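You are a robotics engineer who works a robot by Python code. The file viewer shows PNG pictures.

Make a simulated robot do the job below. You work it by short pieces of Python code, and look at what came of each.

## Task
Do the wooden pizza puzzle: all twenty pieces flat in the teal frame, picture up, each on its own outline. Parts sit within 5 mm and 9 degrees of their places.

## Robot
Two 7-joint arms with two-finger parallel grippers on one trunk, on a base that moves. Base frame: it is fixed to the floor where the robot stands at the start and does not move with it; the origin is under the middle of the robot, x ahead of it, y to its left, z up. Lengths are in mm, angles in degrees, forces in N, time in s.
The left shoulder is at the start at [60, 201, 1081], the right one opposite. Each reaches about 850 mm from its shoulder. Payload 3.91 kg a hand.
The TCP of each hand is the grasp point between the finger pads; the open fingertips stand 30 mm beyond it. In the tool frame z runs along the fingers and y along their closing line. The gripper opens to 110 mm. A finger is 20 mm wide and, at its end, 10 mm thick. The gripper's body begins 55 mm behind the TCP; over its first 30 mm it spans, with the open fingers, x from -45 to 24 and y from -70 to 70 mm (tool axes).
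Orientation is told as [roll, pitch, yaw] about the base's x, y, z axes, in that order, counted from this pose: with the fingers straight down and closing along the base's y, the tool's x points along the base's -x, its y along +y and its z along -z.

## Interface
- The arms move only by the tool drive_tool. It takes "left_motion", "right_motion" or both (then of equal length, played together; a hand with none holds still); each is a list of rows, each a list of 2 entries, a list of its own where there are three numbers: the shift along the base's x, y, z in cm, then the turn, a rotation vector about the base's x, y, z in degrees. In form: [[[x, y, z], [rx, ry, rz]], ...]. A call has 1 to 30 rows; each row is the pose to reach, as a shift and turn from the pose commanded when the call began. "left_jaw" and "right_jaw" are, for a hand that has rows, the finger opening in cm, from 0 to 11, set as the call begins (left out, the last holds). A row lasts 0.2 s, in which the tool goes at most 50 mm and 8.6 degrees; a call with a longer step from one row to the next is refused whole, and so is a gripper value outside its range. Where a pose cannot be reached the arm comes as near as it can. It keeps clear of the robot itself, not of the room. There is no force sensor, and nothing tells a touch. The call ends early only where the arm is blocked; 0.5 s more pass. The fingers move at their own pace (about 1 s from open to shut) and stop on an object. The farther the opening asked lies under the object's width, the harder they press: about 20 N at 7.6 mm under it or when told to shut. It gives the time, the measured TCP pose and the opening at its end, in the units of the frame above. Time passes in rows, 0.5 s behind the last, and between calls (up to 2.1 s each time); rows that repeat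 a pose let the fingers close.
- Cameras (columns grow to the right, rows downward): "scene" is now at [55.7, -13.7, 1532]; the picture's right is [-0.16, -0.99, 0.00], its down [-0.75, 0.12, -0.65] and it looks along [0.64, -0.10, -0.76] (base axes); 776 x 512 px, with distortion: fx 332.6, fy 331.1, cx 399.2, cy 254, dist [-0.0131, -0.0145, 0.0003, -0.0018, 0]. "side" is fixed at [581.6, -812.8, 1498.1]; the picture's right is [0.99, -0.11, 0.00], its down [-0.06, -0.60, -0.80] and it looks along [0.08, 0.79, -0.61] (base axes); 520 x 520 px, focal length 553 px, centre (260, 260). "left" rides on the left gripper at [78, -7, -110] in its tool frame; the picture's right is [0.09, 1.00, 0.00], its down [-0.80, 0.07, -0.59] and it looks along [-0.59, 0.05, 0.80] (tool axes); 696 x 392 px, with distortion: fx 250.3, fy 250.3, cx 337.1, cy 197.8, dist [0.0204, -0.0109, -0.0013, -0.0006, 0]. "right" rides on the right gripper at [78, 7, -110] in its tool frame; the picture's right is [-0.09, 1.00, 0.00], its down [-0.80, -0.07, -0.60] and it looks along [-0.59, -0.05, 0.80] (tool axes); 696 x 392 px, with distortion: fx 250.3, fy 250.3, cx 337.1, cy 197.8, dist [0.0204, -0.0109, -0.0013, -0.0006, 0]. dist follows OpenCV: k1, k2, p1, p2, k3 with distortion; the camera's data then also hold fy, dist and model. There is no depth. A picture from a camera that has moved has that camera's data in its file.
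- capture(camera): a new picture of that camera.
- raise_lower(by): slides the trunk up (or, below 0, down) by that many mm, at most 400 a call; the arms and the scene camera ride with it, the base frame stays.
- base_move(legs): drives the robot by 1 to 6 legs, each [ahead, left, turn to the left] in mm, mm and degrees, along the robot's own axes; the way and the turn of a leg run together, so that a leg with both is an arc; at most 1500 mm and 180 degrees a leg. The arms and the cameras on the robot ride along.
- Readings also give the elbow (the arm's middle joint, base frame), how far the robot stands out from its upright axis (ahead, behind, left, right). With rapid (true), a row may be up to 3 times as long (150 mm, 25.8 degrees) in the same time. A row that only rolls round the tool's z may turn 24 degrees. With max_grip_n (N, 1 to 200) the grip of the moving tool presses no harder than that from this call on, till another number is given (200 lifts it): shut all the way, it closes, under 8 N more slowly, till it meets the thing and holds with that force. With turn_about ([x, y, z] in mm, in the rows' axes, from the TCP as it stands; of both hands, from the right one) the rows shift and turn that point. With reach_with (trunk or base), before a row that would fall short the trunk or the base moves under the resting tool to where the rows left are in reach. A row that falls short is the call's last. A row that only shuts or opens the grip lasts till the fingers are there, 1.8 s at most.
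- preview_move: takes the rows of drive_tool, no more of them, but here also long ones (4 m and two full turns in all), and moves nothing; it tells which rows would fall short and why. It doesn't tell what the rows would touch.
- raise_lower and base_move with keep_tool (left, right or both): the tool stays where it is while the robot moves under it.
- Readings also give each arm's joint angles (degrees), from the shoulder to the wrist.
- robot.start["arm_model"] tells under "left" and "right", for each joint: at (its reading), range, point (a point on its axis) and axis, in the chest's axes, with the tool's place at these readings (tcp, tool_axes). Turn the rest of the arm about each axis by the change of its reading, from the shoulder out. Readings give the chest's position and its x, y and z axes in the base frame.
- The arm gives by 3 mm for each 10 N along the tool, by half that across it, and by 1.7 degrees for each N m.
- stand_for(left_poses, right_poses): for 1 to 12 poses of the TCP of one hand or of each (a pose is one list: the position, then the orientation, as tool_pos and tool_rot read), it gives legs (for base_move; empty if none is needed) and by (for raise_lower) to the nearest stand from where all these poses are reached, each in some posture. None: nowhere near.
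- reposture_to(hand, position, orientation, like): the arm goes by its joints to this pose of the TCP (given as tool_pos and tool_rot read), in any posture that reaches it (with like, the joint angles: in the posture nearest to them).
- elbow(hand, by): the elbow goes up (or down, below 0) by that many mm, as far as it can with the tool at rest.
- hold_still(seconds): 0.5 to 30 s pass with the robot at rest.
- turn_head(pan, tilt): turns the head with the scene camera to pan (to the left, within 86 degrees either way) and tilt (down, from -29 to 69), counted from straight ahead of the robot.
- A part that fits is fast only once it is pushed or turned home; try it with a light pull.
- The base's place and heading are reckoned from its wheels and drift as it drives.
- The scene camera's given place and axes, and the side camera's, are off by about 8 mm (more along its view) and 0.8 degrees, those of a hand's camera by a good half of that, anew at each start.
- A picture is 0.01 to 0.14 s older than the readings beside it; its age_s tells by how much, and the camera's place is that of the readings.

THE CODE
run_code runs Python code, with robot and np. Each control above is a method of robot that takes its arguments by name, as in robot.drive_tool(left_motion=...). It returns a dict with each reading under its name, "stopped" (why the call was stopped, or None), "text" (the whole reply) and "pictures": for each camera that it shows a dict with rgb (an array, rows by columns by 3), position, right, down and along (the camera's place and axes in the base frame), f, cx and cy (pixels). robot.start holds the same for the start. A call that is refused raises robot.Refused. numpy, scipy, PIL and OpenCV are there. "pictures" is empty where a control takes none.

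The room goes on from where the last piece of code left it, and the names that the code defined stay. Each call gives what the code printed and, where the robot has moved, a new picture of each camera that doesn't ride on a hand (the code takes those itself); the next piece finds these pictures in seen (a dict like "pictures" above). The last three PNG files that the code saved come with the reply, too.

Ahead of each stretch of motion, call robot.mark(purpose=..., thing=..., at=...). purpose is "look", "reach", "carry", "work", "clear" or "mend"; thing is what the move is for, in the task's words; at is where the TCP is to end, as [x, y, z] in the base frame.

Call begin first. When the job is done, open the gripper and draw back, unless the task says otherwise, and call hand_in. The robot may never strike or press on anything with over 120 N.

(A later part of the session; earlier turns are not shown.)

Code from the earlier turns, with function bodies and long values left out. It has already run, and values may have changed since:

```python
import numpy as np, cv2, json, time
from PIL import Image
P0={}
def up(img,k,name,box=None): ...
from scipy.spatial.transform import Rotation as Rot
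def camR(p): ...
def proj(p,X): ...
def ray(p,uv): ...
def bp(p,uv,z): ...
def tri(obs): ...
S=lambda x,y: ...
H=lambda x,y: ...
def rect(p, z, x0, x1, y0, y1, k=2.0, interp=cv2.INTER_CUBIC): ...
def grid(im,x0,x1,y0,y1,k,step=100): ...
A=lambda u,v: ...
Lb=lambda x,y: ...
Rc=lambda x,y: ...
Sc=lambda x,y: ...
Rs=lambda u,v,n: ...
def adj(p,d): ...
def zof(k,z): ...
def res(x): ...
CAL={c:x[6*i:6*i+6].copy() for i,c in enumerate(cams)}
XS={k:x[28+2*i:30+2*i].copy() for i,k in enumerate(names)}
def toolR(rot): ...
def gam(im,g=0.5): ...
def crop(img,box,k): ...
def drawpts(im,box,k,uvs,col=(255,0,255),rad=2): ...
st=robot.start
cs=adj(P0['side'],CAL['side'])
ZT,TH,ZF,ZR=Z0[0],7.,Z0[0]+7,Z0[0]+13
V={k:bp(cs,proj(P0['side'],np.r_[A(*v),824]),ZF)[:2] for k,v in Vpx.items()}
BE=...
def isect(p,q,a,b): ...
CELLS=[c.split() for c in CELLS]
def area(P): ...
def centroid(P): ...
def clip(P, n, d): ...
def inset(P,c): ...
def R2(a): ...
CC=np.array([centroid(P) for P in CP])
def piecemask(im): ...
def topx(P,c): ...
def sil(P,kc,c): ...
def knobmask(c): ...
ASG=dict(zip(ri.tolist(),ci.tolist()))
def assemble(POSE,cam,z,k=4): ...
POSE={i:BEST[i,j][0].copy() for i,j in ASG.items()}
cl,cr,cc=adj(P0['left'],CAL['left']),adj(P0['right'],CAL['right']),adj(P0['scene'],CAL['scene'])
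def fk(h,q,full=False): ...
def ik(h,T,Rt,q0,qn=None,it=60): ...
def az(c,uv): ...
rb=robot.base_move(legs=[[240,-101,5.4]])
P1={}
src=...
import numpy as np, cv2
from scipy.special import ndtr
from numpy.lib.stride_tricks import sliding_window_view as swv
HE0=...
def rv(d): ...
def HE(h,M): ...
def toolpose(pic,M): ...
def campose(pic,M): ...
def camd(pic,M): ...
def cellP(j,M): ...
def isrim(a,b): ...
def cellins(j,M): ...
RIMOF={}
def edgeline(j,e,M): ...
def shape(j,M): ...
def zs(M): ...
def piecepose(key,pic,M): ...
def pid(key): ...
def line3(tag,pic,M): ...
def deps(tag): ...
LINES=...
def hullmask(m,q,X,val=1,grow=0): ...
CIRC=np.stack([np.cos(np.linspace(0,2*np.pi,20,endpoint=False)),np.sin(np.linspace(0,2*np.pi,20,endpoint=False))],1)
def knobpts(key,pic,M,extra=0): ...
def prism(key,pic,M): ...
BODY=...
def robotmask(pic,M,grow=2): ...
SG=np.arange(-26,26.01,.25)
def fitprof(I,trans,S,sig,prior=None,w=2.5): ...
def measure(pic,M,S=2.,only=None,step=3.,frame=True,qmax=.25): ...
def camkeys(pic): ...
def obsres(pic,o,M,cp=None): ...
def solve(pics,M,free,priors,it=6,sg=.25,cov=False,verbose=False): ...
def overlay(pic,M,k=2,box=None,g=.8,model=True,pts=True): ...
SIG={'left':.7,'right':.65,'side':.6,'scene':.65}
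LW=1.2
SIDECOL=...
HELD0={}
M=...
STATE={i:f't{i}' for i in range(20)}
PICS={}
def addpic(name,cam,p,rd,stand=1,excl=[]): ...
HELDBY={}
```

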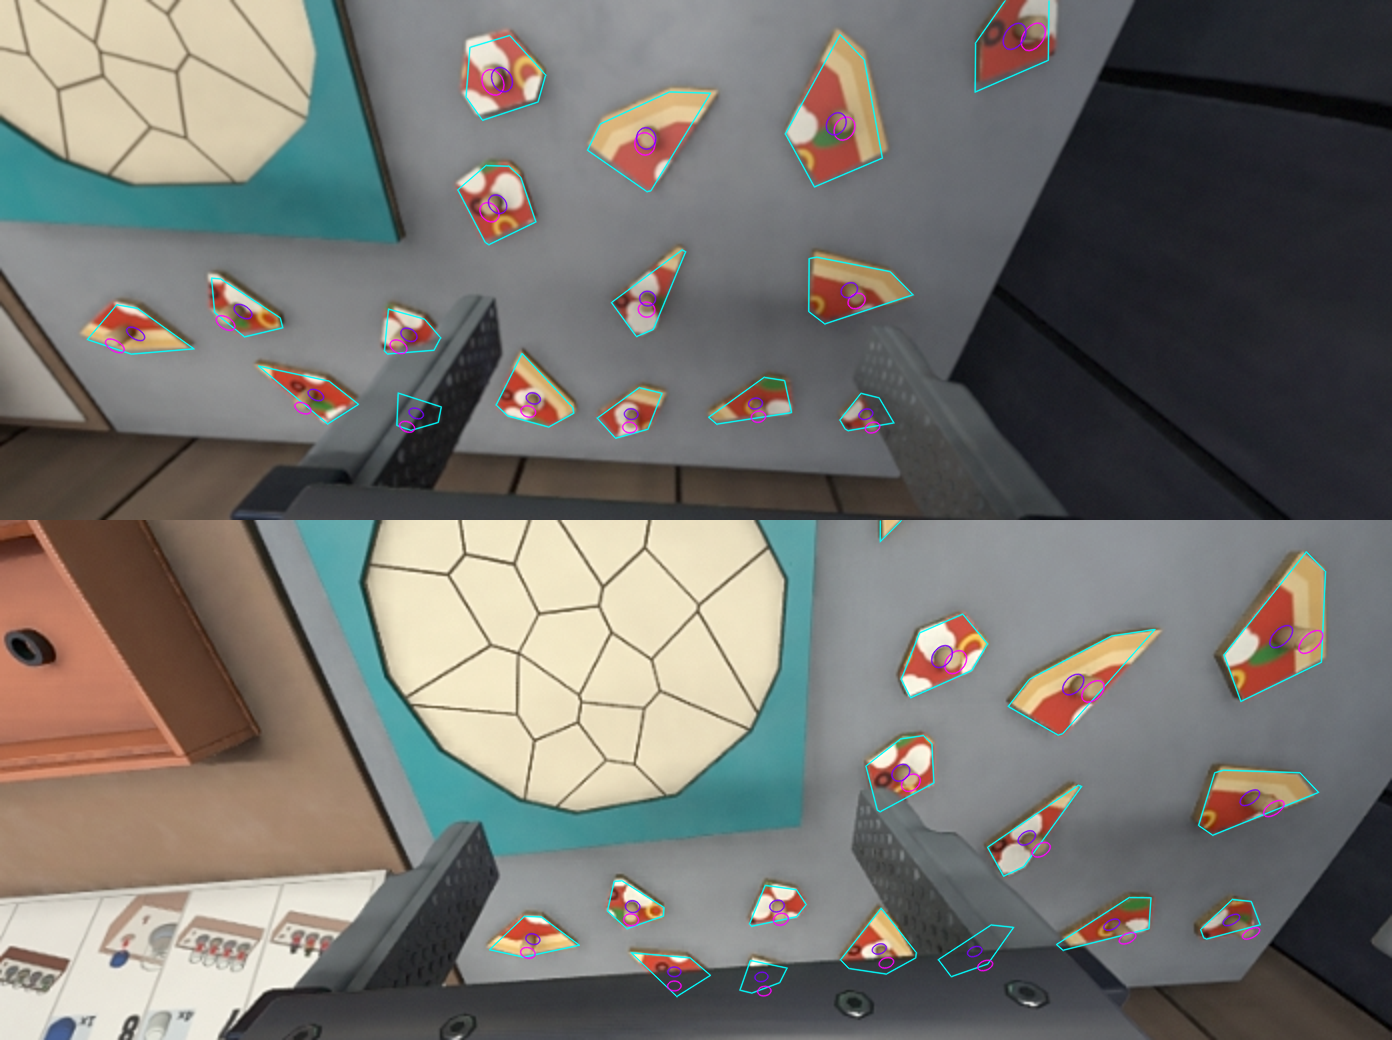

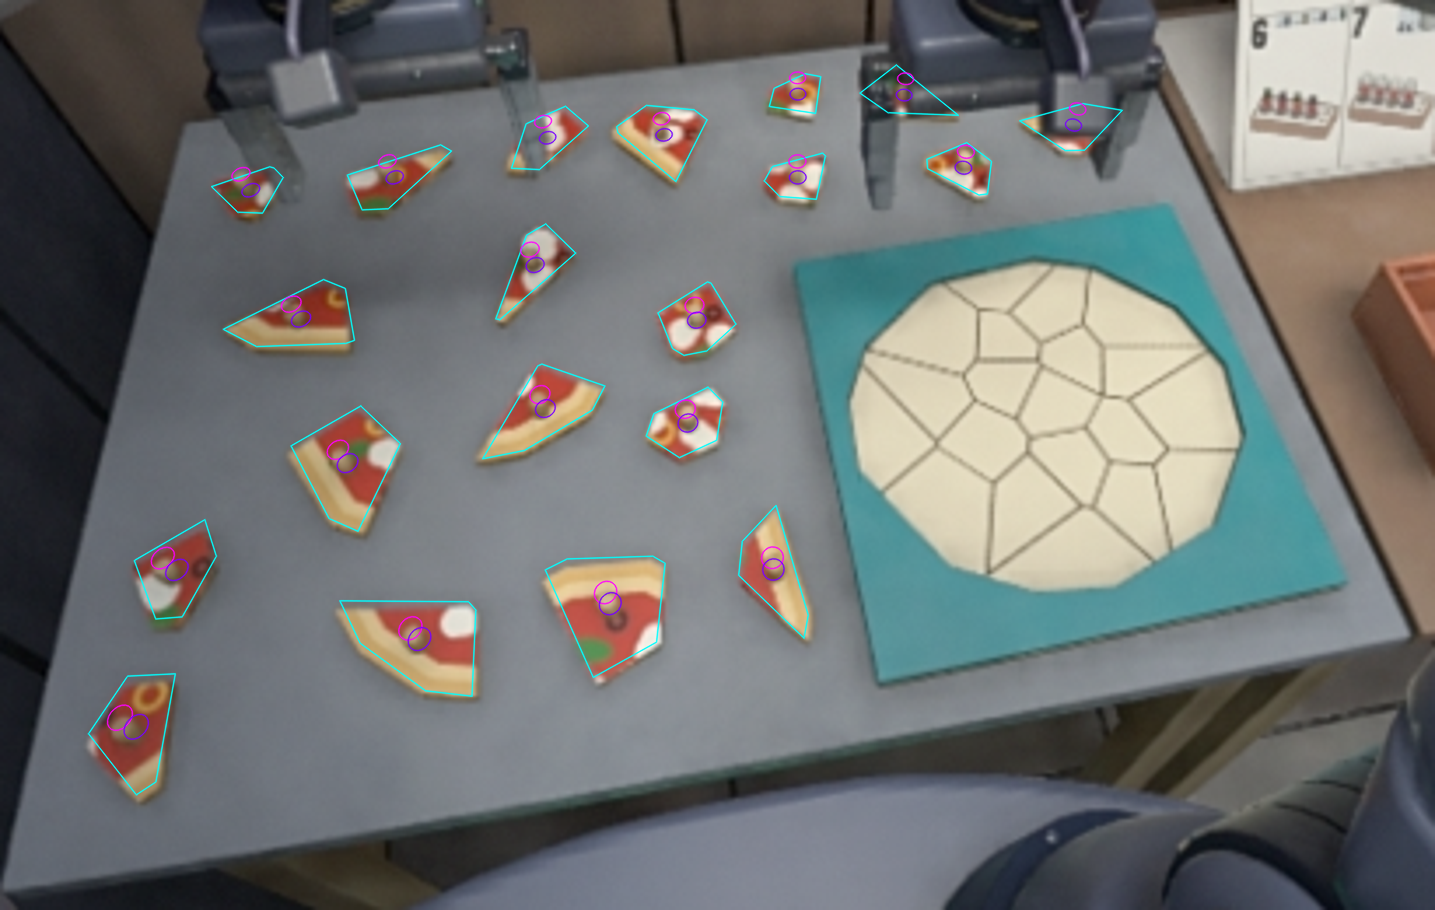

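```python
cp_=lambda box,x,y,k=8:np.array([box[0]+(x+.5)/k-.5,box[1]+(y+.5)/k-.5])
FING=[('left',110.1,1,-1,cp_((195,135),417,108)),('left',110.1,-1,-1,cp_((195,135),449,335)),('left',110.1,1,1,cp_((410,150),205,106)),('left',110.1,-1,1,cp_((410,150),133,315)),
      ('right',110.,1,-1,cp_((190,135),405,128)),('right',110.,-1,-1,cp_((190,135),477,350)),('right',110.,1,1,cp_((410,120),162,123)),('right',110.,-1,1,cp_((410,120),126,356))]
M['fing']=np.array([10.,0,30.])
def toolcam(h,M):
    q=dict(P0[h]); t,R=HE(h,M); q['position']=t; q['right'],q['down'],q['along']=R.T; return q
def fingres(M):
    f=M['fing']; return np.concatenate([(proj(toolcam(h,M),np.array([sx*f[0],sy*(w/2+f[1]),f[2]]))-uv)/.5 for h,w,sx,sy,uv in FING])
def mkpriors(pics):
    pr=[(['he_side'],lambda M:M['he_side']/[5,5,8,.5,.5,.5]),(['he_scene'],lambda M:M['he_scene']/[5,5,8,.5,.5,.5]),(['base0'],lambda M:M['base0']/[4,4,.4]),
        (['he_left'],lambda M:M['he_left']/[3.5,3.5,4,.3,.3,.3]),(['he_right'],lambda M:M['he_right']/[3.5,3.5,4,.3,.3,.3]),
        (['he_left','he_right','fing'],fingres),(['fing'],lambda M:(M['fing']-[10,0,30])/[1,1.5,.3]),(['z'],lambda M:(M['z'][1:]-[7,7,13])/3)]
    for pic in pics:
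        if pic['cam']!='side':
            k='d_'+pic['name']; s=np.array([.7,.7,.7,.07,.07,.07])*(1.5 if pic['cam']=='scene' else 1); pr.append(([k],lambda M,k=k,s=s:M[k]/s))
    for k,(n,i) in BE.items():
        ks=['v_'+k,f'v_R{i}',f'v_R{(i+1)%13}']
        def f(M,ks=ks):
            d=M[ks[2]]-M[ks[1]]; e=M[ks[0]]-M[ks[1]]; return (d[0]*e[1]-d[1]*e[0])/np.linalg.norm(d)/.05
        pr.append((ks,f))
    for k in M:
        if k[:2]=='v_' or (k[0]=='t' and k[1].isdigit()): pr.append(([k],lambda M,k=k,v=M[k].copy():(M[k]-v)/10))
    return pr
def allfree(): return [k for k in M if k[0]!='k']
t0=time.time()
pl=list(PICS.values())
for S_ in (4,3,1.5):
    for pic in pl: pic['obs']=measure(pic,M,S=S_)
    sd=solve(pl,M,allfree(),mkpriors(pl),it=4,cov=True,verbose=True); print(time.time()-t0)
for k in M:
    if k[0] not in 'vtk': print(k,M[k].round(2),sd[k].round(2))
print(fingres(M).round(1))
Image.fromarray(np.vstack([overlay(PICS['left1'],M,2,(0,0,696,260),model=False),overlay(PICS['right1'],M,2,(0,0,696,260),model=False)])).save('a.png')
Image.fromarray(overlay(PICS['side0'],M,4,(130,170,490,520),model=False)).save('b.png')
```

```text
Traceback (most recent call last):
  File "code14", line 29, in <module>
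    for pic in pl: pic['obs']=measure(pic,M,S=S_)
                              ~~~~~~~^^^^^^^^^^^^
ValueError: The truth value of an array with more than one element is ambiguous. Use a.any() or a.all()
at 2 s; pictures: none, as the robot has not moved
```

```python
src=src.replace("if prior=='sym':","if isinstance(prior,str):"); exec(src)
t0=time.time()
for S_ in (4,3,1.5):
    for pic in pl: pic['obs']=measure(pic,M,S=S_)
    sd=solve(pl,M,allfree(),mkpriors(pl),it=4,cov=True,verbose=True); print(time.time()-t0)
for k in M:
    if k[0] not in 'vtk': print(k,M[k].round(2),sd[k].round(2))
print(fingres(M).round(1))
Image.fromarray(np.vstack([overlay(PICS['left1'],M,2,(0,0,696,260),model=False),overlay(PICS['right1'],M,2,(0,0,696,260),model=False)])).save('a.png')
Image.fromarray(overlay(PICS['side0'],M,4,(130,170,490,520),model=False)).save('b.png')
```

```text
n 4485 mad px 0.141 last step 0.466
10.718117713928223
n 4514 mad px 0.132 last step 0.471
21.73111128807068
n 4498 mad px 0.127 last step 0.09
30.79645299911499
z [820.07   6.18   7.99  12.83] [2.45 1.73 1.73 1.73]
ins [0.42 0.44] [0.04 0.1 ]
base0 [-2.76  1.38  0.  ] [0.88 0.97 0.06]
he_side [-8.38 -5.42 -6.91 -0.25  0.31  0.13] [1.31 1.39 1.93 0.04 0.07 0.06]
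he_scene [ 2.17 -7.46 -3.46  0.32  0.87 -0.08] [1.33 1.23 1.86 0.09 0.11 0.1 ]
he_left [-0.2  -2.66  5.54 -0.2  -0.1   0.21] [0.82 0.28 1.38 0.06 0.06 0.09]
he_right [-6.69 -0.33  1.41 -0.26  0.05 -0.33] [0.75 0.26 1.41 0.06 0.07 0.09]
d_scene0 [-0.07  0.06  0.23 -0.03 -0.03 -0.  ] [0.87 0.92 0.84 0.08 0.08 0.08]
d_left0 [-0.12 -0.09  0.32  0.03  0.01 -0.06] [0.55 0.57 0.44 0.05 0.06 0.06]
d_right0 [ 0.06  0.11  0.24 -0.02 -0.02  0.05] [0.55 0.57 0.45 0.05 0.06 0.06]
d_scene1 [ 0.28 -0.16  0.03 -0.01  0.02 -0.02] [0.87 0.91 0.83 0.08 0.08 0.08]
d_left1 [ 0.13 -0.03 -0.72  0.   -0.02  0.02] [0.53 0.56 0.43 0.05 0.06 0.06]
d_right1 [ 0.02 -0.02 -0.08 -0.    0.03  0.02] [0.51 0.5  0.43 0.05 0.06 0.06]
fing [ 9.65  1.19 30.  ] [0.15 0.57 0.3 ]
[-0.2  0.7  0.   0.5  0.6 -0.7 -0.4 -0.5 -0.4 -0.7  0.4 -1.5 -0.2  0.9
  0.2  1.2]
at 2 s; pictures: a.png, b.png
```

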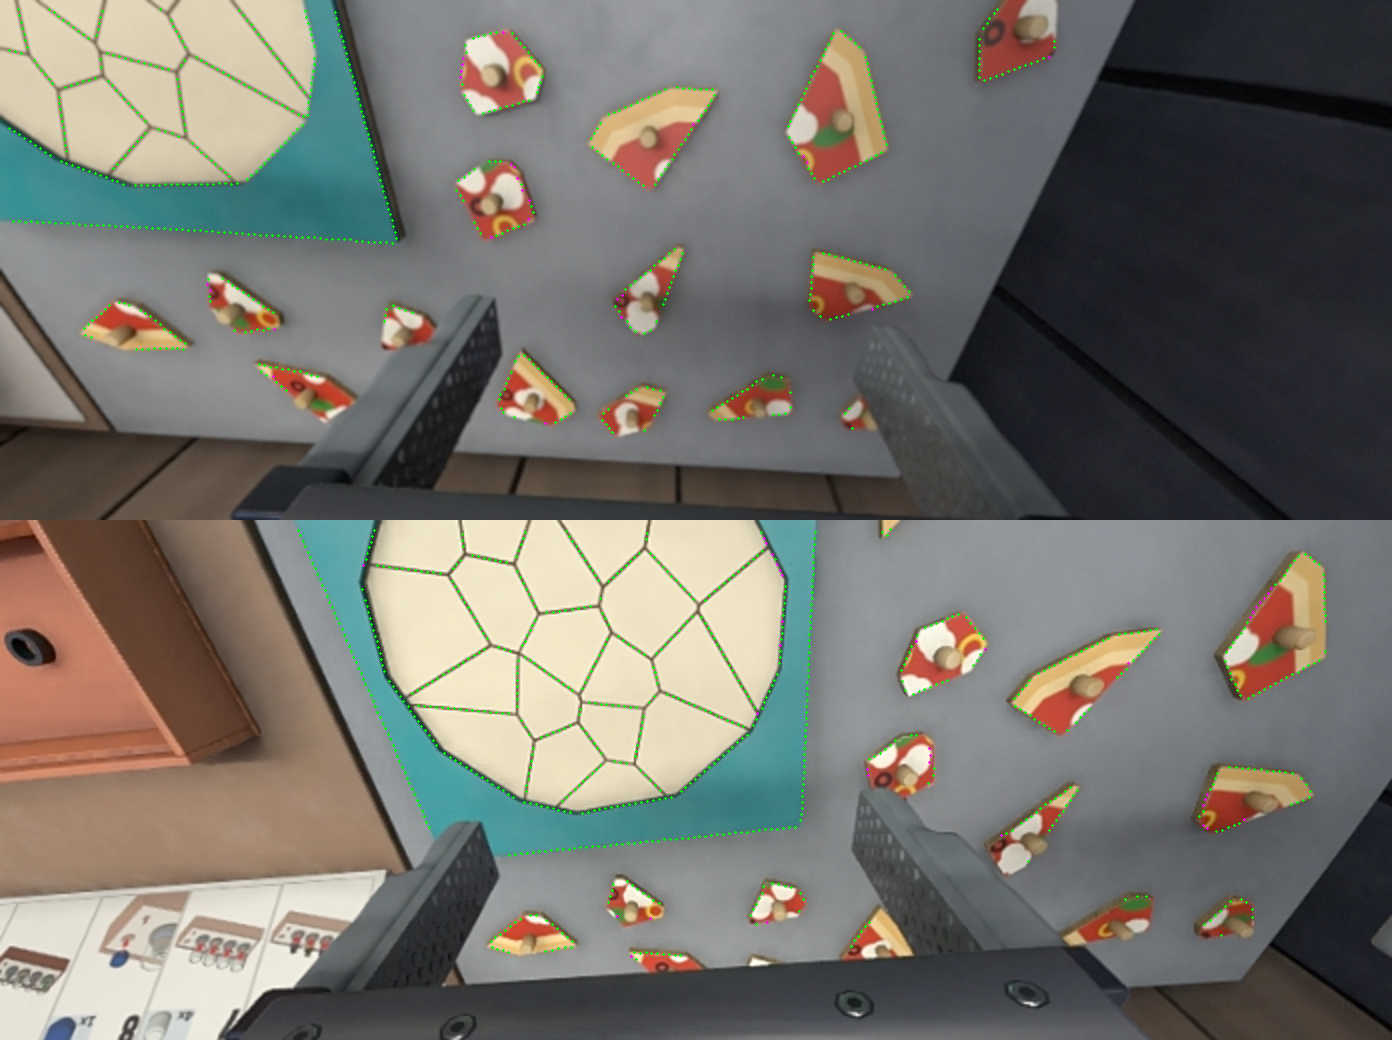

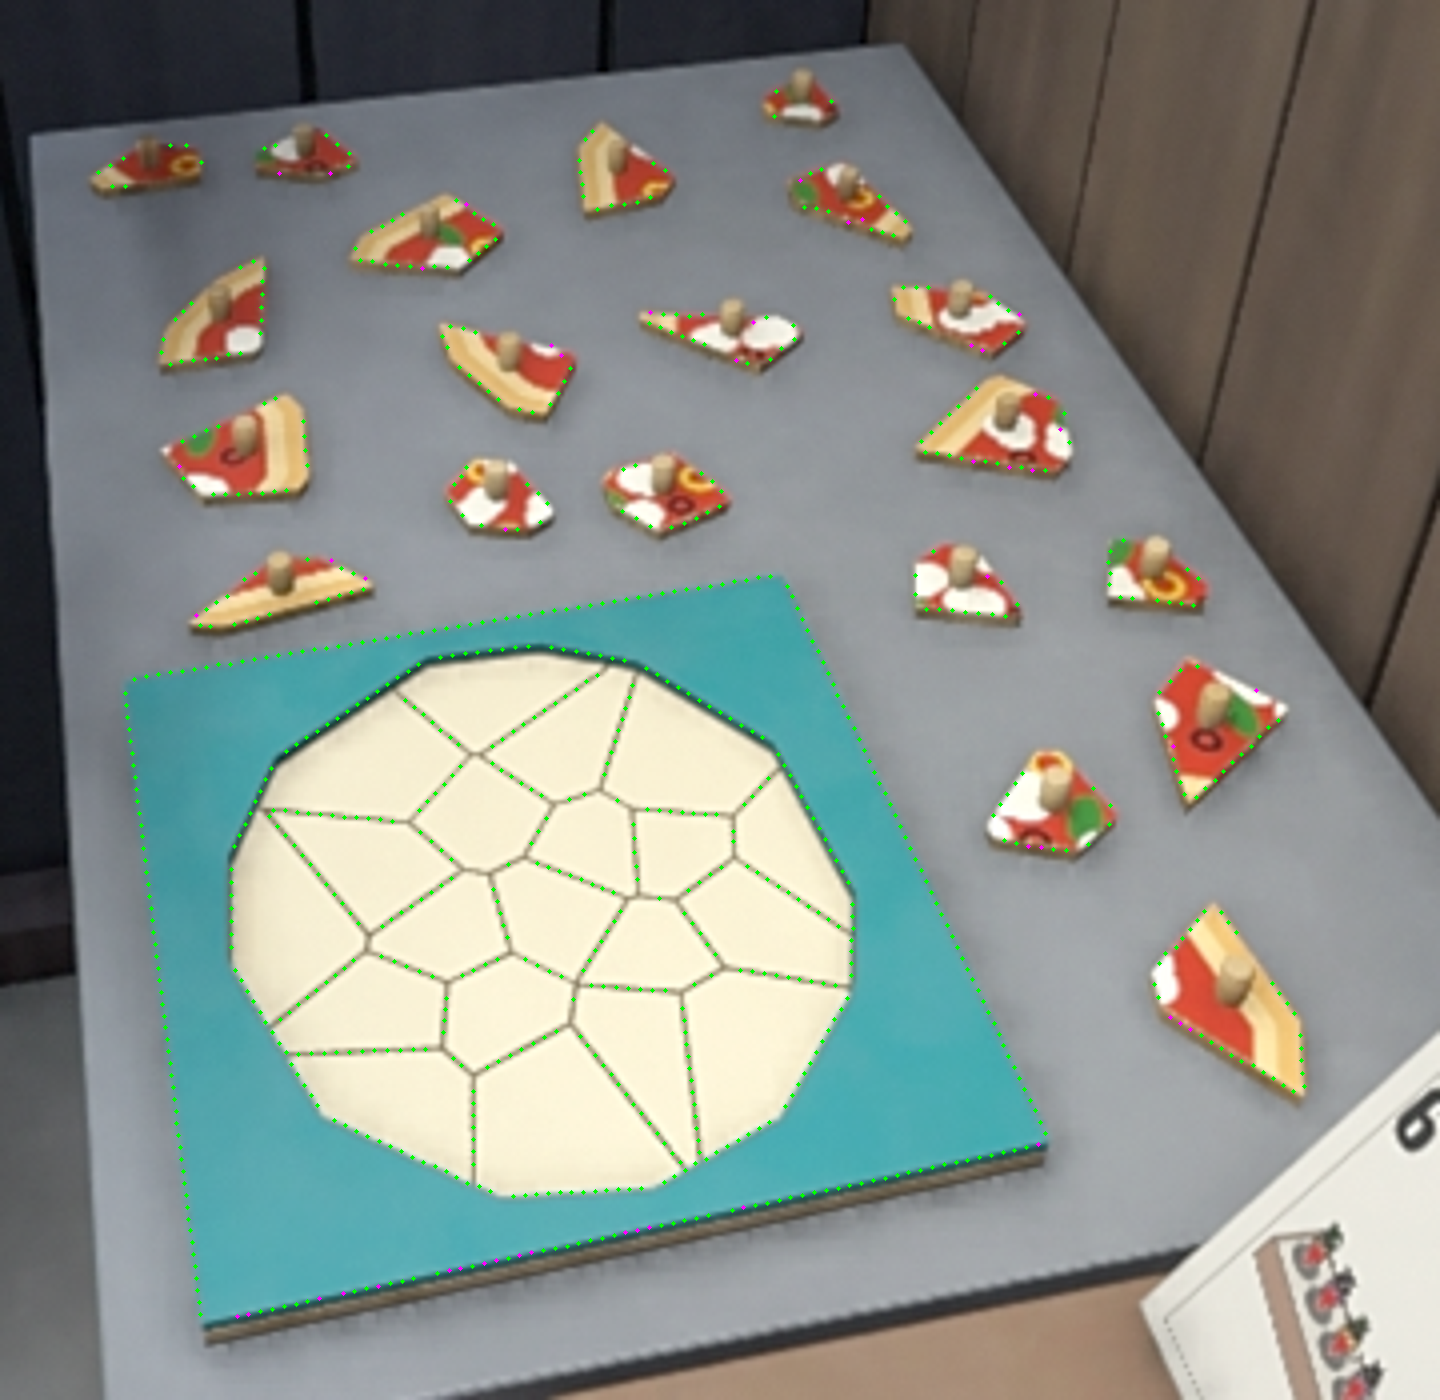

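```python
src2=r'''
def yawof(R): return np.degrees(np.arctan2(-R[1,0],-R[0,0]))
def wrap(a): return (a+180)%360-180
def Rtool(yaw,tilt=0): return rv([0,0,yaw])@rv([0,-tilt,0])@np.diag([-1.,1,-1])
def rounded(pts,rad):
    pts=[np.array(p,float) for p in pts]; out=[pts[0]]
    for i in range(1,len(pts)-1):
        a,b,c=pts[i-1],pts[i],pts[i+1]; la,lc=np.linalg.norm(a-b),np.linalg.norm(c-b); r=rad[i-1] if np.ndim(rad) else rad
        r1,r2=(r if np.ndim(r) else (r,r))
        p=b+(a-b)/la*min(r1,la*(.999 if i==1 else .5)); q=b+(c-b)/lc*min(r2,lc*(.999 if i==len(pts)-2 else .5))
        for t in np.linspace(0,1,20): out.append((1-t)**2*p+2*t*(1-t)*b+t*t*q)
    out.append(pts[-1]); out=np.array(out); s=np.r_[0,np.cumsum(np.linalg.norm(np.diff(out,axis=0),axis=1)+1e-9)]
    u=np.linspace(0,s[-1],400); return np.stack([np.interp(u,s,out[:,k]) for k in range(3)],1),u
def plan(T0,R0,pts,R1,dyaw=None,rad=30,turn=(0,0),v0=10,v1=6,vmax=44):
    """rows from pose (T0,R0) through pts to R1; the turn runs from turn[0] mm after the start to turn[1] mm before the end"""
    P,s=rounded([T0]+list(pts),rad); L=s[-1]
    if dyaw is None: dyaw=wrap(yawof(R1)-yawof(R0))
    rest=Rot.from_matrix((rv([0,0,dyaw])@R0).T@R1).as_rotvec(degrees=True)
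    f=np.clip((s-turn[0])/max(L-turn[0]-turn[1],1e-6),0,1); ang=np.hypot(abs(dyaw),np.linalg.norm(rest))
    f=.75*f+.25*(3*f*f-2*f**3)
    v=np.minimum(vmax,np.minimum(np.sqrt(v0**2+30*s),np.sqrt(v1**2+20*(L-s))))
    dt=np.maximum(np.diff(s)/v[1:],np.diff(f)*ang/8.2); t=np.r_[0,np.cumsum(dt)]; N=int(np.ceil(t[-1]))
    tt=np.arange(1,N+1)*t[-1]/N; Pn=np.stack([np.interp(tt,t,P[:,k]) for k in range(3)],1); fn=np.interp(tt,t,f)
    rows=[]
    for p,g in zip(Pn,fn):
        Rg=rv([0,0,dyaw*g])@R0@rv(rest*g); rows.append([((p-T0)/10).round(4).tolist(),Rot.from_matrix(Rg@R0.T).as_rotvec(degrees=True).round(3).tolist()])
    return rows
def drive(h,rows,jaw=None,**kw):
    global RD
    a={h+'_motion':rows}
    if jaw is not None: a[h+'_jaw']=jaw/10
    r=robot.drive_tool(**a,**kw); RD=r
    T,R=CMD[h]; CMD[h]=(T+np.array(rows[-1][0])*10,rv(rows[-1][1])@R); EST[h]=(EST[h][0]+np.array(rows[-1][0])*10,rv(rows[-1][1])@EST[h][1])
    err=np.array(r[h+'_tool_pos'])-CMD[h][0]; LOG.append((h,r['time'],CMD[h],r[h+'_tool_pos'],r[h+'_tool_rot'],r[h+'_joint angles']))
    print(f"  {h} {len(rows)} rows t={r['time']} pos {r[h+'_tool_pos']} rot {r[h+'_tool_rot']} w {r[h+'_grip_width']} read-cmd {err.round(1)} elbow {r[h+'_elbow']} q {r[h+'_joint angles']} chest z {r['chest position'][2]}")
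    if r['stopped'] or np.abs(err).max()>7 or 'short' in r['text']: print(r['text']); raise RuntimeError('move did not end as planned')
    return r
def check(h,rows):
    t=robot.preview_move(**{h+'_motion':rows})['text']
    if 'every row is in reach' not in t: raise RuntimeError(t)
def shoot(h,name):
    p=robot.capture(camera=h)['pictures'][h]; pic=addpic(name,h,p,RD); pic['cmd']=CMD[h]; pic['est']=EST[h]; Image.fromarray(p['rgb']).save('raw_'+name+'.bmp'); return pic
'''
open('mot.py','w').write(src2); exec(src2)
LOG=[];CMD={};EST={}
for h in('left','right'): CMD[h]=toolpose(PICS[h+'1'],M); EST[h]=CMD[h]
print(M['t19'],CC[1])
h='right'; tgt=np.r_[M['t19'][:2],826.3+18+25+30]
rows=plan(*EST[h],[tgt+[0,0,50],tgt],Rtool(-45),rad=[(120,45)],turn=(0,10)); print(len(rows)); check(h,rows)
robot.mark(purpose='reach',thing='puzzle piece (narrow crust piece)',at=tgt.round().tolist())
drive(h,rows,jaw=24)
pic=shoot(h,'pre19')
Image.fromarray(overlay(pic,M,2)).save('a.png')
```

```text
[549.05868535 -90.41188742 -85.88402974] [ 742.42635424 -259.58838019]
9
  right 9 rows t=4.8 pos [548.7, -88.6, 901.4] rot [0.1, 0.1, -45.1] w 24.7 read-cmd [-0.4  1.8  2.1] elbow [475.3, -236.0, 1373.1] q [-38.1, 38.5, -4.5, 124.9, -27.6, 30.8, 110.1] chest z 1081.1
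at 5 s; pictures: scene, side, a.png
```

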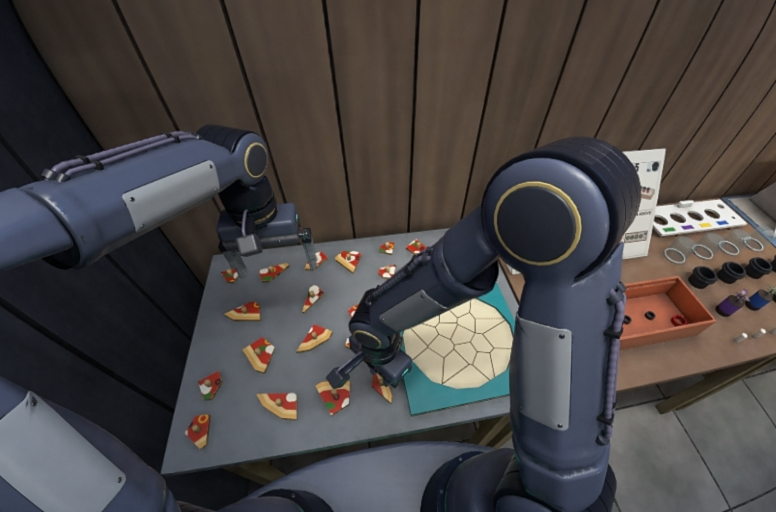

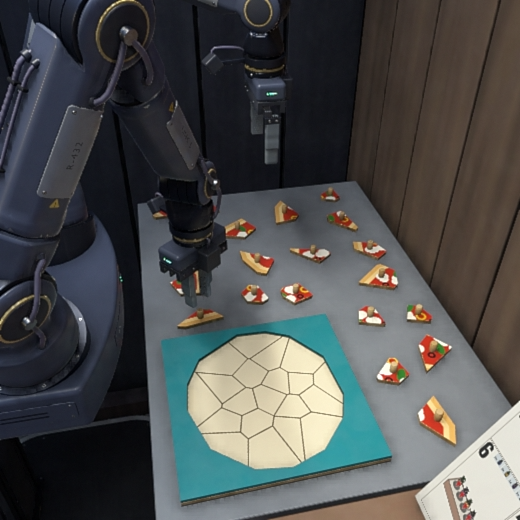

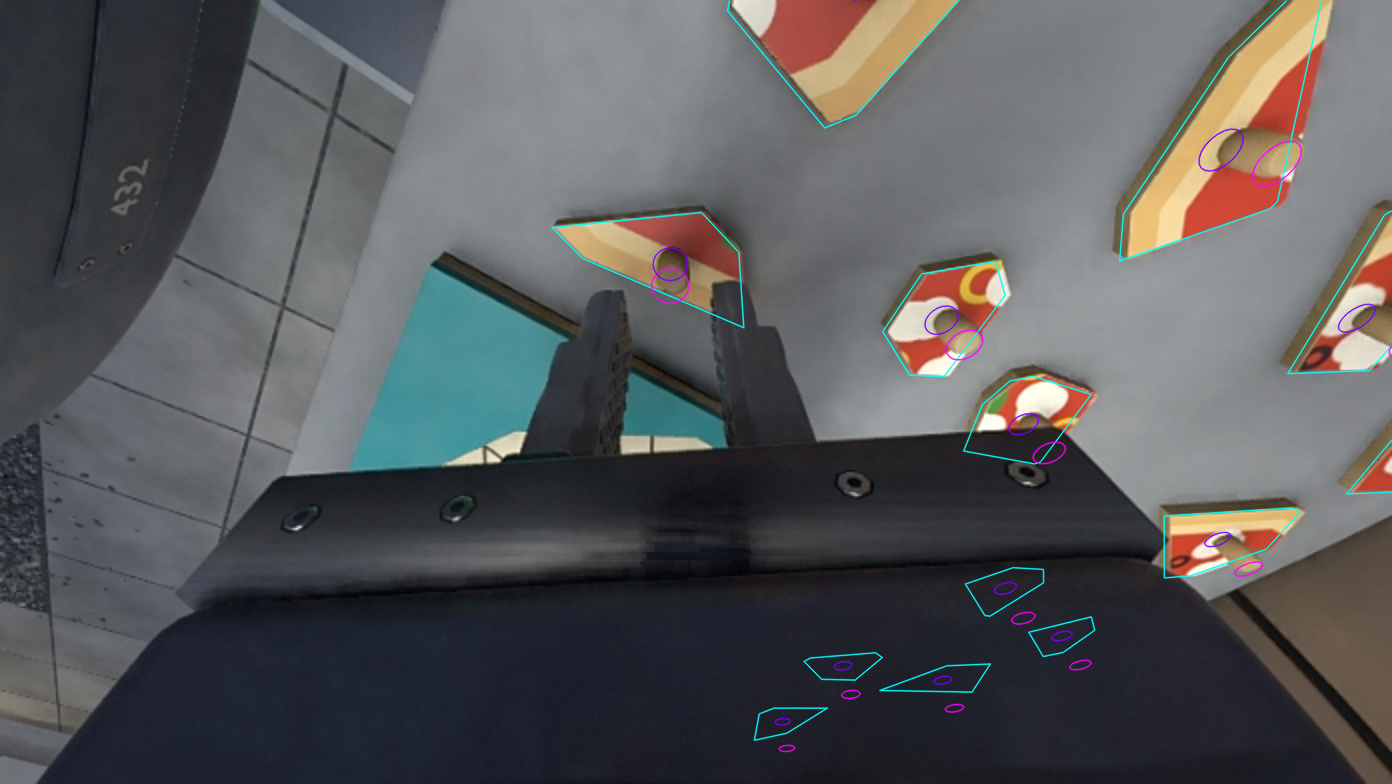

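```python
def posepriors(pic,sp=.7,sr=.07):
    k='d_'+pic['name']; s=np.array([sp]*3+[sr]*3); return [([k],lambda M,k=k,s=s:M[k]/s)]
pic=PICS['pre19']
for S_ in (6,3,1.5):
    pic['obs']=measure(pic,M,S=S_); solve([pic],M,['d_pre19'],posepriors(pic,3,.3),it=5,verbose=True)
print(M['d_pre19'].round(2),pic['Tc'].round(1),pic['Tr'],pic['cmd'][0].round(1))
Image.fromarray(np.vstack([overlay(pic,M,10,(265,90,395,190),pts=False,model=False,g=.7)])).save('a.png')
Image.fromarray(overlay(pic,M,6,(430,20,680,220),g=.7)).save('b.png')
```

```text
n 417 mad px 0.295 last step 0.006
n 402 mad px 0.249 last step 0.003
n 400 mad px 0.244 last step 0.003
[ 0.26 -1.59 -2.28  0.03 -0.16 -0.05] [547.7 -90.  901.8] [548.7 -88.6 901.4] [549.1 -90.4 899.3]
at 5 s; pictures: a.png, b.png
```

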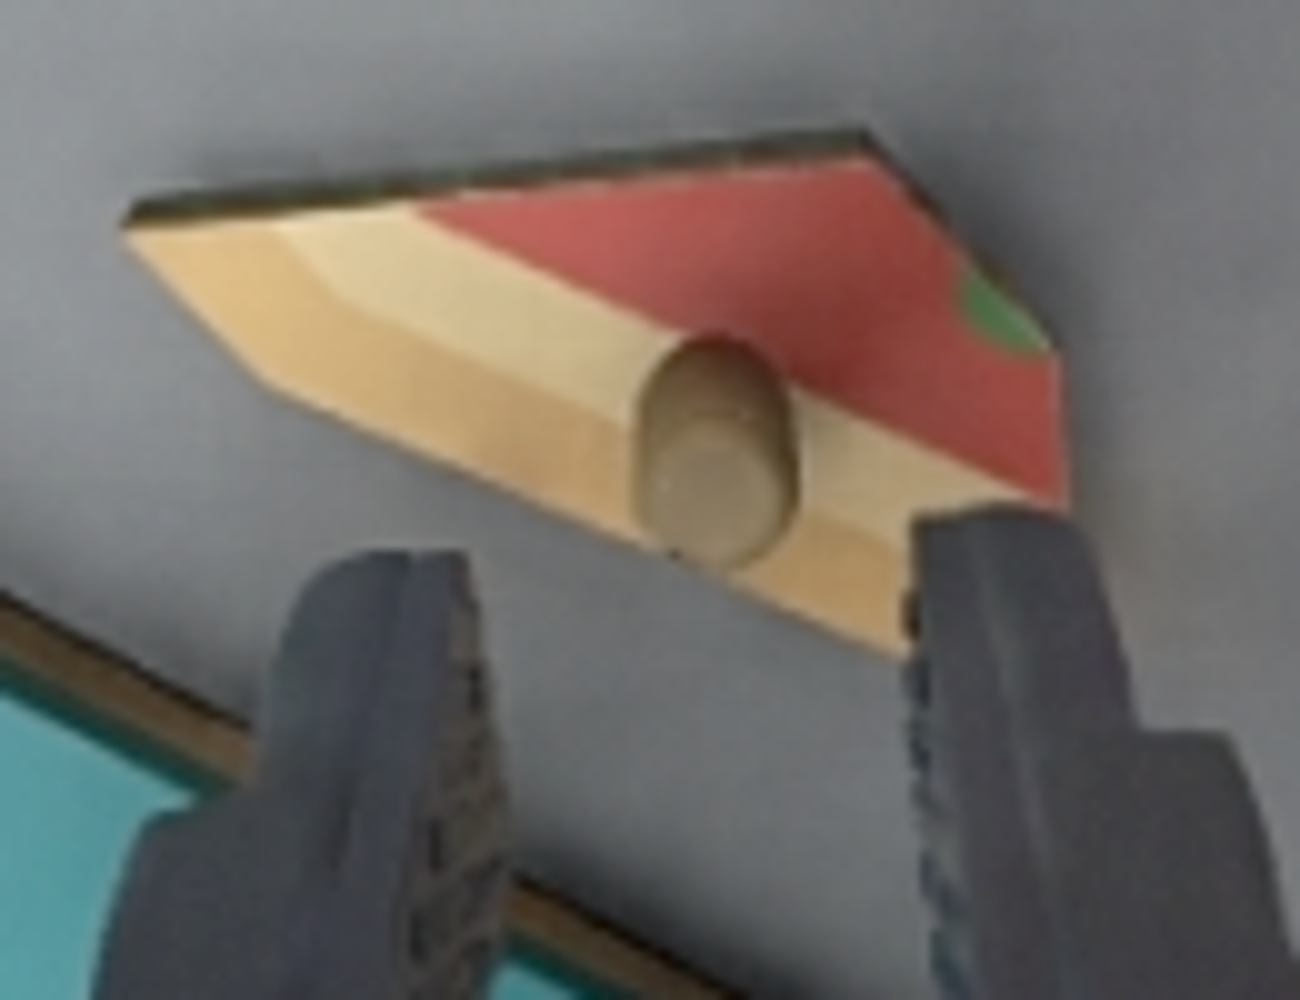

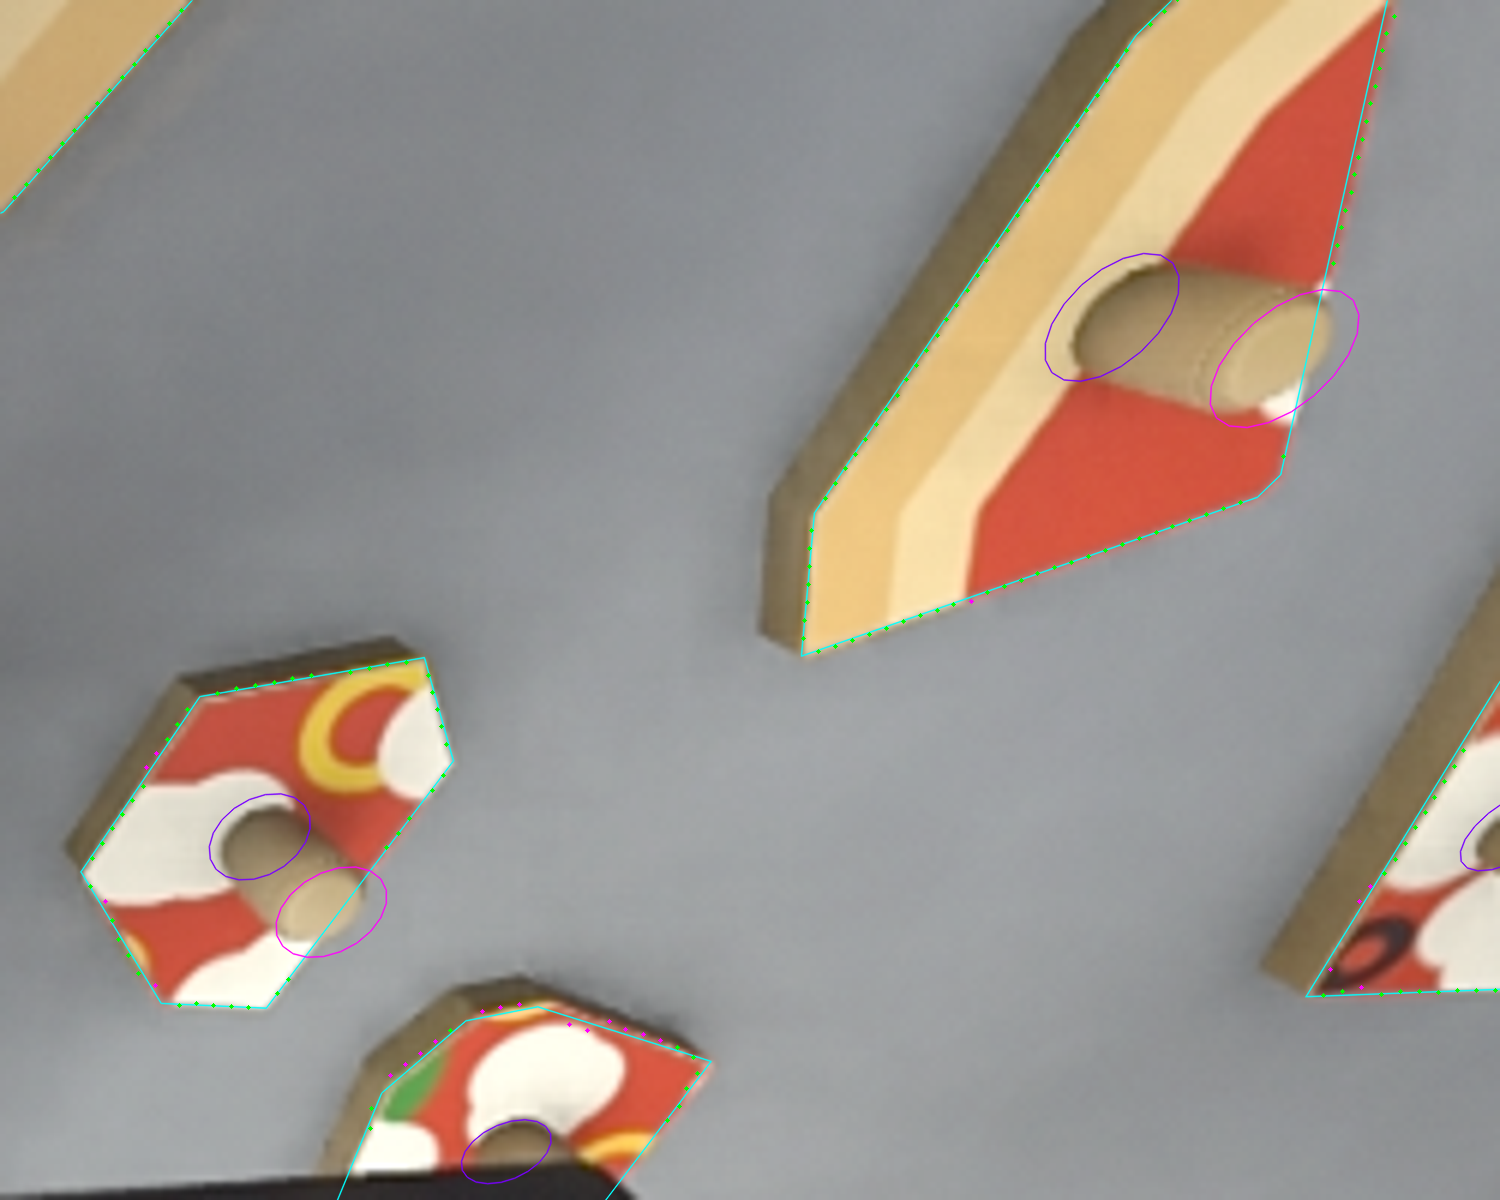

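```python
src=src.replace("""    if tag[0]=='P':
        T,R=piecepose(tag[1],pic,M); a,b,n=edgeline(ASG[pid(tag[1])],tag[2],M); return T+R[:,:2]@a,T+R[:,:2]@b""",
"""    if tag[0]=='W': return np.r_[M['v_'+tag[1]],Z['floor']],np.r_[M['v_'+tag[2]],Z['floor']]
    if tag[0] in 'PQ':
        T,R=piecepose(tag[1],pic,M); a,b,n=edgeline(ASG[pid(tag[1])],tag[2],M)
        if tag[0]=='Q': T=T-R[:,2]*Z['th']
        return T+R[:,:2]@a,T+R[:,:2]@b""")
src=src.replace("if tag[0] in 'LR': return ['z'","if tag[0] in 'LRW': return ['z'").replace("hand=o['tag'][0]=='P' and","hand=o['tag'][0] in 'PQ' and")
src=src.replace("""                tr=[0.]
""","""                tr=[0.]
                if tag[0] in 'QW':
                    if t2>-3.2: continue
                    t2=0; w_=2.2
""")
src=src.replace("""            run(('P',k,e),a,b,occ,""","""            if k[0]!='f' and pic['cam'] in HE0: run(('Q',k,e),X[n+i],X[n+(i+1)%n],occ,R[:,2]*Z['th'],None,outward=o)
            run(('P',k,e),a,b,occ,""")
src=src.replace("""np.array([15.,35,32]),outward=o)
""","""np.array([15.,35,32]),outward=o)
            tag=('W',)+tag[1:]; A_,B_=line3(tag,pic,M); run(tag,A_,B_,occR,np.array([0,0,Z['rim']-Z['floor']]),None,outward=o)
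""")
exec(src)
M['knob']=np.array([5.7,18.])
FING+=[('right',24.7,1,-1,cp_((265,90),466,551,10)),('right',24.7,1,1,cp_((265,90),911,519,10))]
pl=list(PICS.values())
for rep in range(2):
    for pic in pl: pic['obs']=measure(pic,M,S=1.5)
    sd=solve(pl,M,allfree(),mkpriors(pl),it=4,cov=True,verbose=True)
for k in M:
    if k[0] not in 'vtk': print(k,M[k].round(2),sd[k].round(2))
print(fingres(M).round(1))
pic=PICS['pre19']
for o in pic['obs']:
    r=obsres(pic,o,M); print(o['tag'],len(r),np.median(r).round(2),r.std().round(2),end='; ')
Image.fromarray(overlay(pic,M,10,(265,90,395,190),g=.7)).save('a.png')
Image.fromarray(overlay(pic,M,6,(430,20,680,220),g=.7)).save('b.png')
```

```text
n 5089 mad px 0.132 last step 0.148
n 5178 mad px 0.126 last step 0.089
z [818.86   7.62   9.21  14.04] [1.   0.06 0.13 0.13]
ins [0.48 0.51] [0.03 0.08]
base0 [-2.53  1.44  0.02] [0.75 0.86 0.06]
he_side [-7.85 -5.03 -4.23 -0.22  0.29  0.14] [1.21 0.96 1.64 0.04 0.07 0.06]
he_scene [ 2.08 -7.76 -1.62  0.29  0.85 -0.07] [1.26 1.16 1.39 0.09 0.1  0.1 ]
he_left [-0.83 -2.58  6.48 -0.2  -0.07  0.21] [0.41 0.25 0.7  0.05 0.06 0.09]
he_right [-7.29 -0.56  2.71 -0.33  0.02 -0.33] [0.38 0.21 0.73 0.05 0.05 0.08]
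d_scene0 [ 0.04 -0.01  0.24 -0.03 -0.03 -0.01] [0.86 0.91 0.83 0.08 0.08 0.08]
d_left0 [-0.08 -0.3   0.56  0.03 -0.   -0.06] [0.55 0.55 0.43 0.05 0.06 0.06]
d_right0 [-0.02  0.35  0.61 -0.05 -0.01  0.06] [0.55 0.55 0.41 0.05 0.06 0.06]
d_scene1 [ 0.19 -0.1   0.   -0.    0.02 -0.01] [0.86 0.91 0.83 0.08 0.08 0.08]
d_left1 [ 0.06  0.03 -0.56 -0.   -0.    0.02] [0.48 0.49 0.42 0.05 0.06 0.06]
d_right1 [-0.23  0.57  0.36 -0.04  0.07  0.03] [0.43 0.46 0.38 0.04 0.05 0.05]
fing [ 9.57  0.73 29.99] [0.12 0.23 0.3 ]
d_pre19 [ 0.34 -0.72 -1.17  0.02 -0.1  -0.02] [0.42 0.46 0.46 0.05 0.05 0.05]
[-0.   0.7  0.2  0.4  0.4 -0.7 -0.5 -0.5 -0.7 -0.6  0.2 -1.4 -0.1  0.7
  0.3  1.1  0.   0.3 -0.1 -0.3]
('R', 'R9', 'R10') 7 0.02 0.06; ('R', 'F0', 'F1') 34 0.09 0.07; ('R', 'F3', 'F0') 33 -0.07 0.06; ('P', 't5', 2) 1 -0.2 0.0; ('P', 't5', 3) 7 0.15 0.16; ('Q', 't5', 5) 19 0.01 0.05; ('P', 't5', 5) 20 -0.0 0.07; ('Q', 't6', 0) 7 0.27 0.14; ('P', 't6', 0) 2 -1.16 0.01; ('P', 't6', 1) 5 -0.06 0.08; ('Q', 't9', 0) 29 0.21 0.09; ('P', 't9', 0) 21 -0.26 0.53; ('P', 't9', 1) 11 -0.05 0.34; ('Q', 't9', 4) 1 -0.35 0.0; ('P', 't11', 2) 4 -0.32 0.46; ('P', 't11', 3) 7 0.45 0.36; ('Q', 't11', 4) 3 -0.06 0.07; ('P', 't11', 4) 3 0.39 0.09; ('Q', 't11', 5) 5 -0.22 0.12; ('P', 't11', 5) 5 0.27 0.24; ('Q', 't11', 6) 4 -0.07 0.12; ('P', 't11', 6) 2 0.28 0.53; ('Q', 't12', 0) 11 -0.1 0.12; ('P', 't12', 0) 12 0.13 0.2; ('Q', 't12', 1) 10 0.14 0.08; ('P', 't12', 1) 11 -0.17 0.32; ('P', 't12', 2) 7 -0.03 0.59; ('P', 't12', 3) 5 -0.07 0.15; ('P', 't12', 4) 8 -0.01 0.11; ('P', 't12', 5) 5 -0.07 0.08; ('P', 't13', 0) 26 -0.01 0.14; ('P', 't13', 2) 24 -0.06 0.23; ('Q', 't13', 3) 10 -0.07 0.07; ('P', 't13', 3) 10 -0.06 0.07; ('Q', 't13', 4) 29 -0.08 0.08; ('P', 't13', 4) 31 0.03 0.07; ('Q', 't13', 5) 7 0.06 0.07; ('P',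 't13', 5) 7 -0.01 0.12; ('P', 't18', 2) 24 -0.03 0.17; ('P', 't18', 3) 4 -0.0 0.16; ('P', 't18', 4) 22 -0.05 0.05; ('P', 't19', 0) 3 -0.06 0.04; ('P', 't19', 2) 24 -0.09 0.11; ('P', 't19', 3) 6 -0.09 0.13; ('P', 't19', 4) 15 -0.06 0.05;
at 5 s; pictures: a.png, b.png
```

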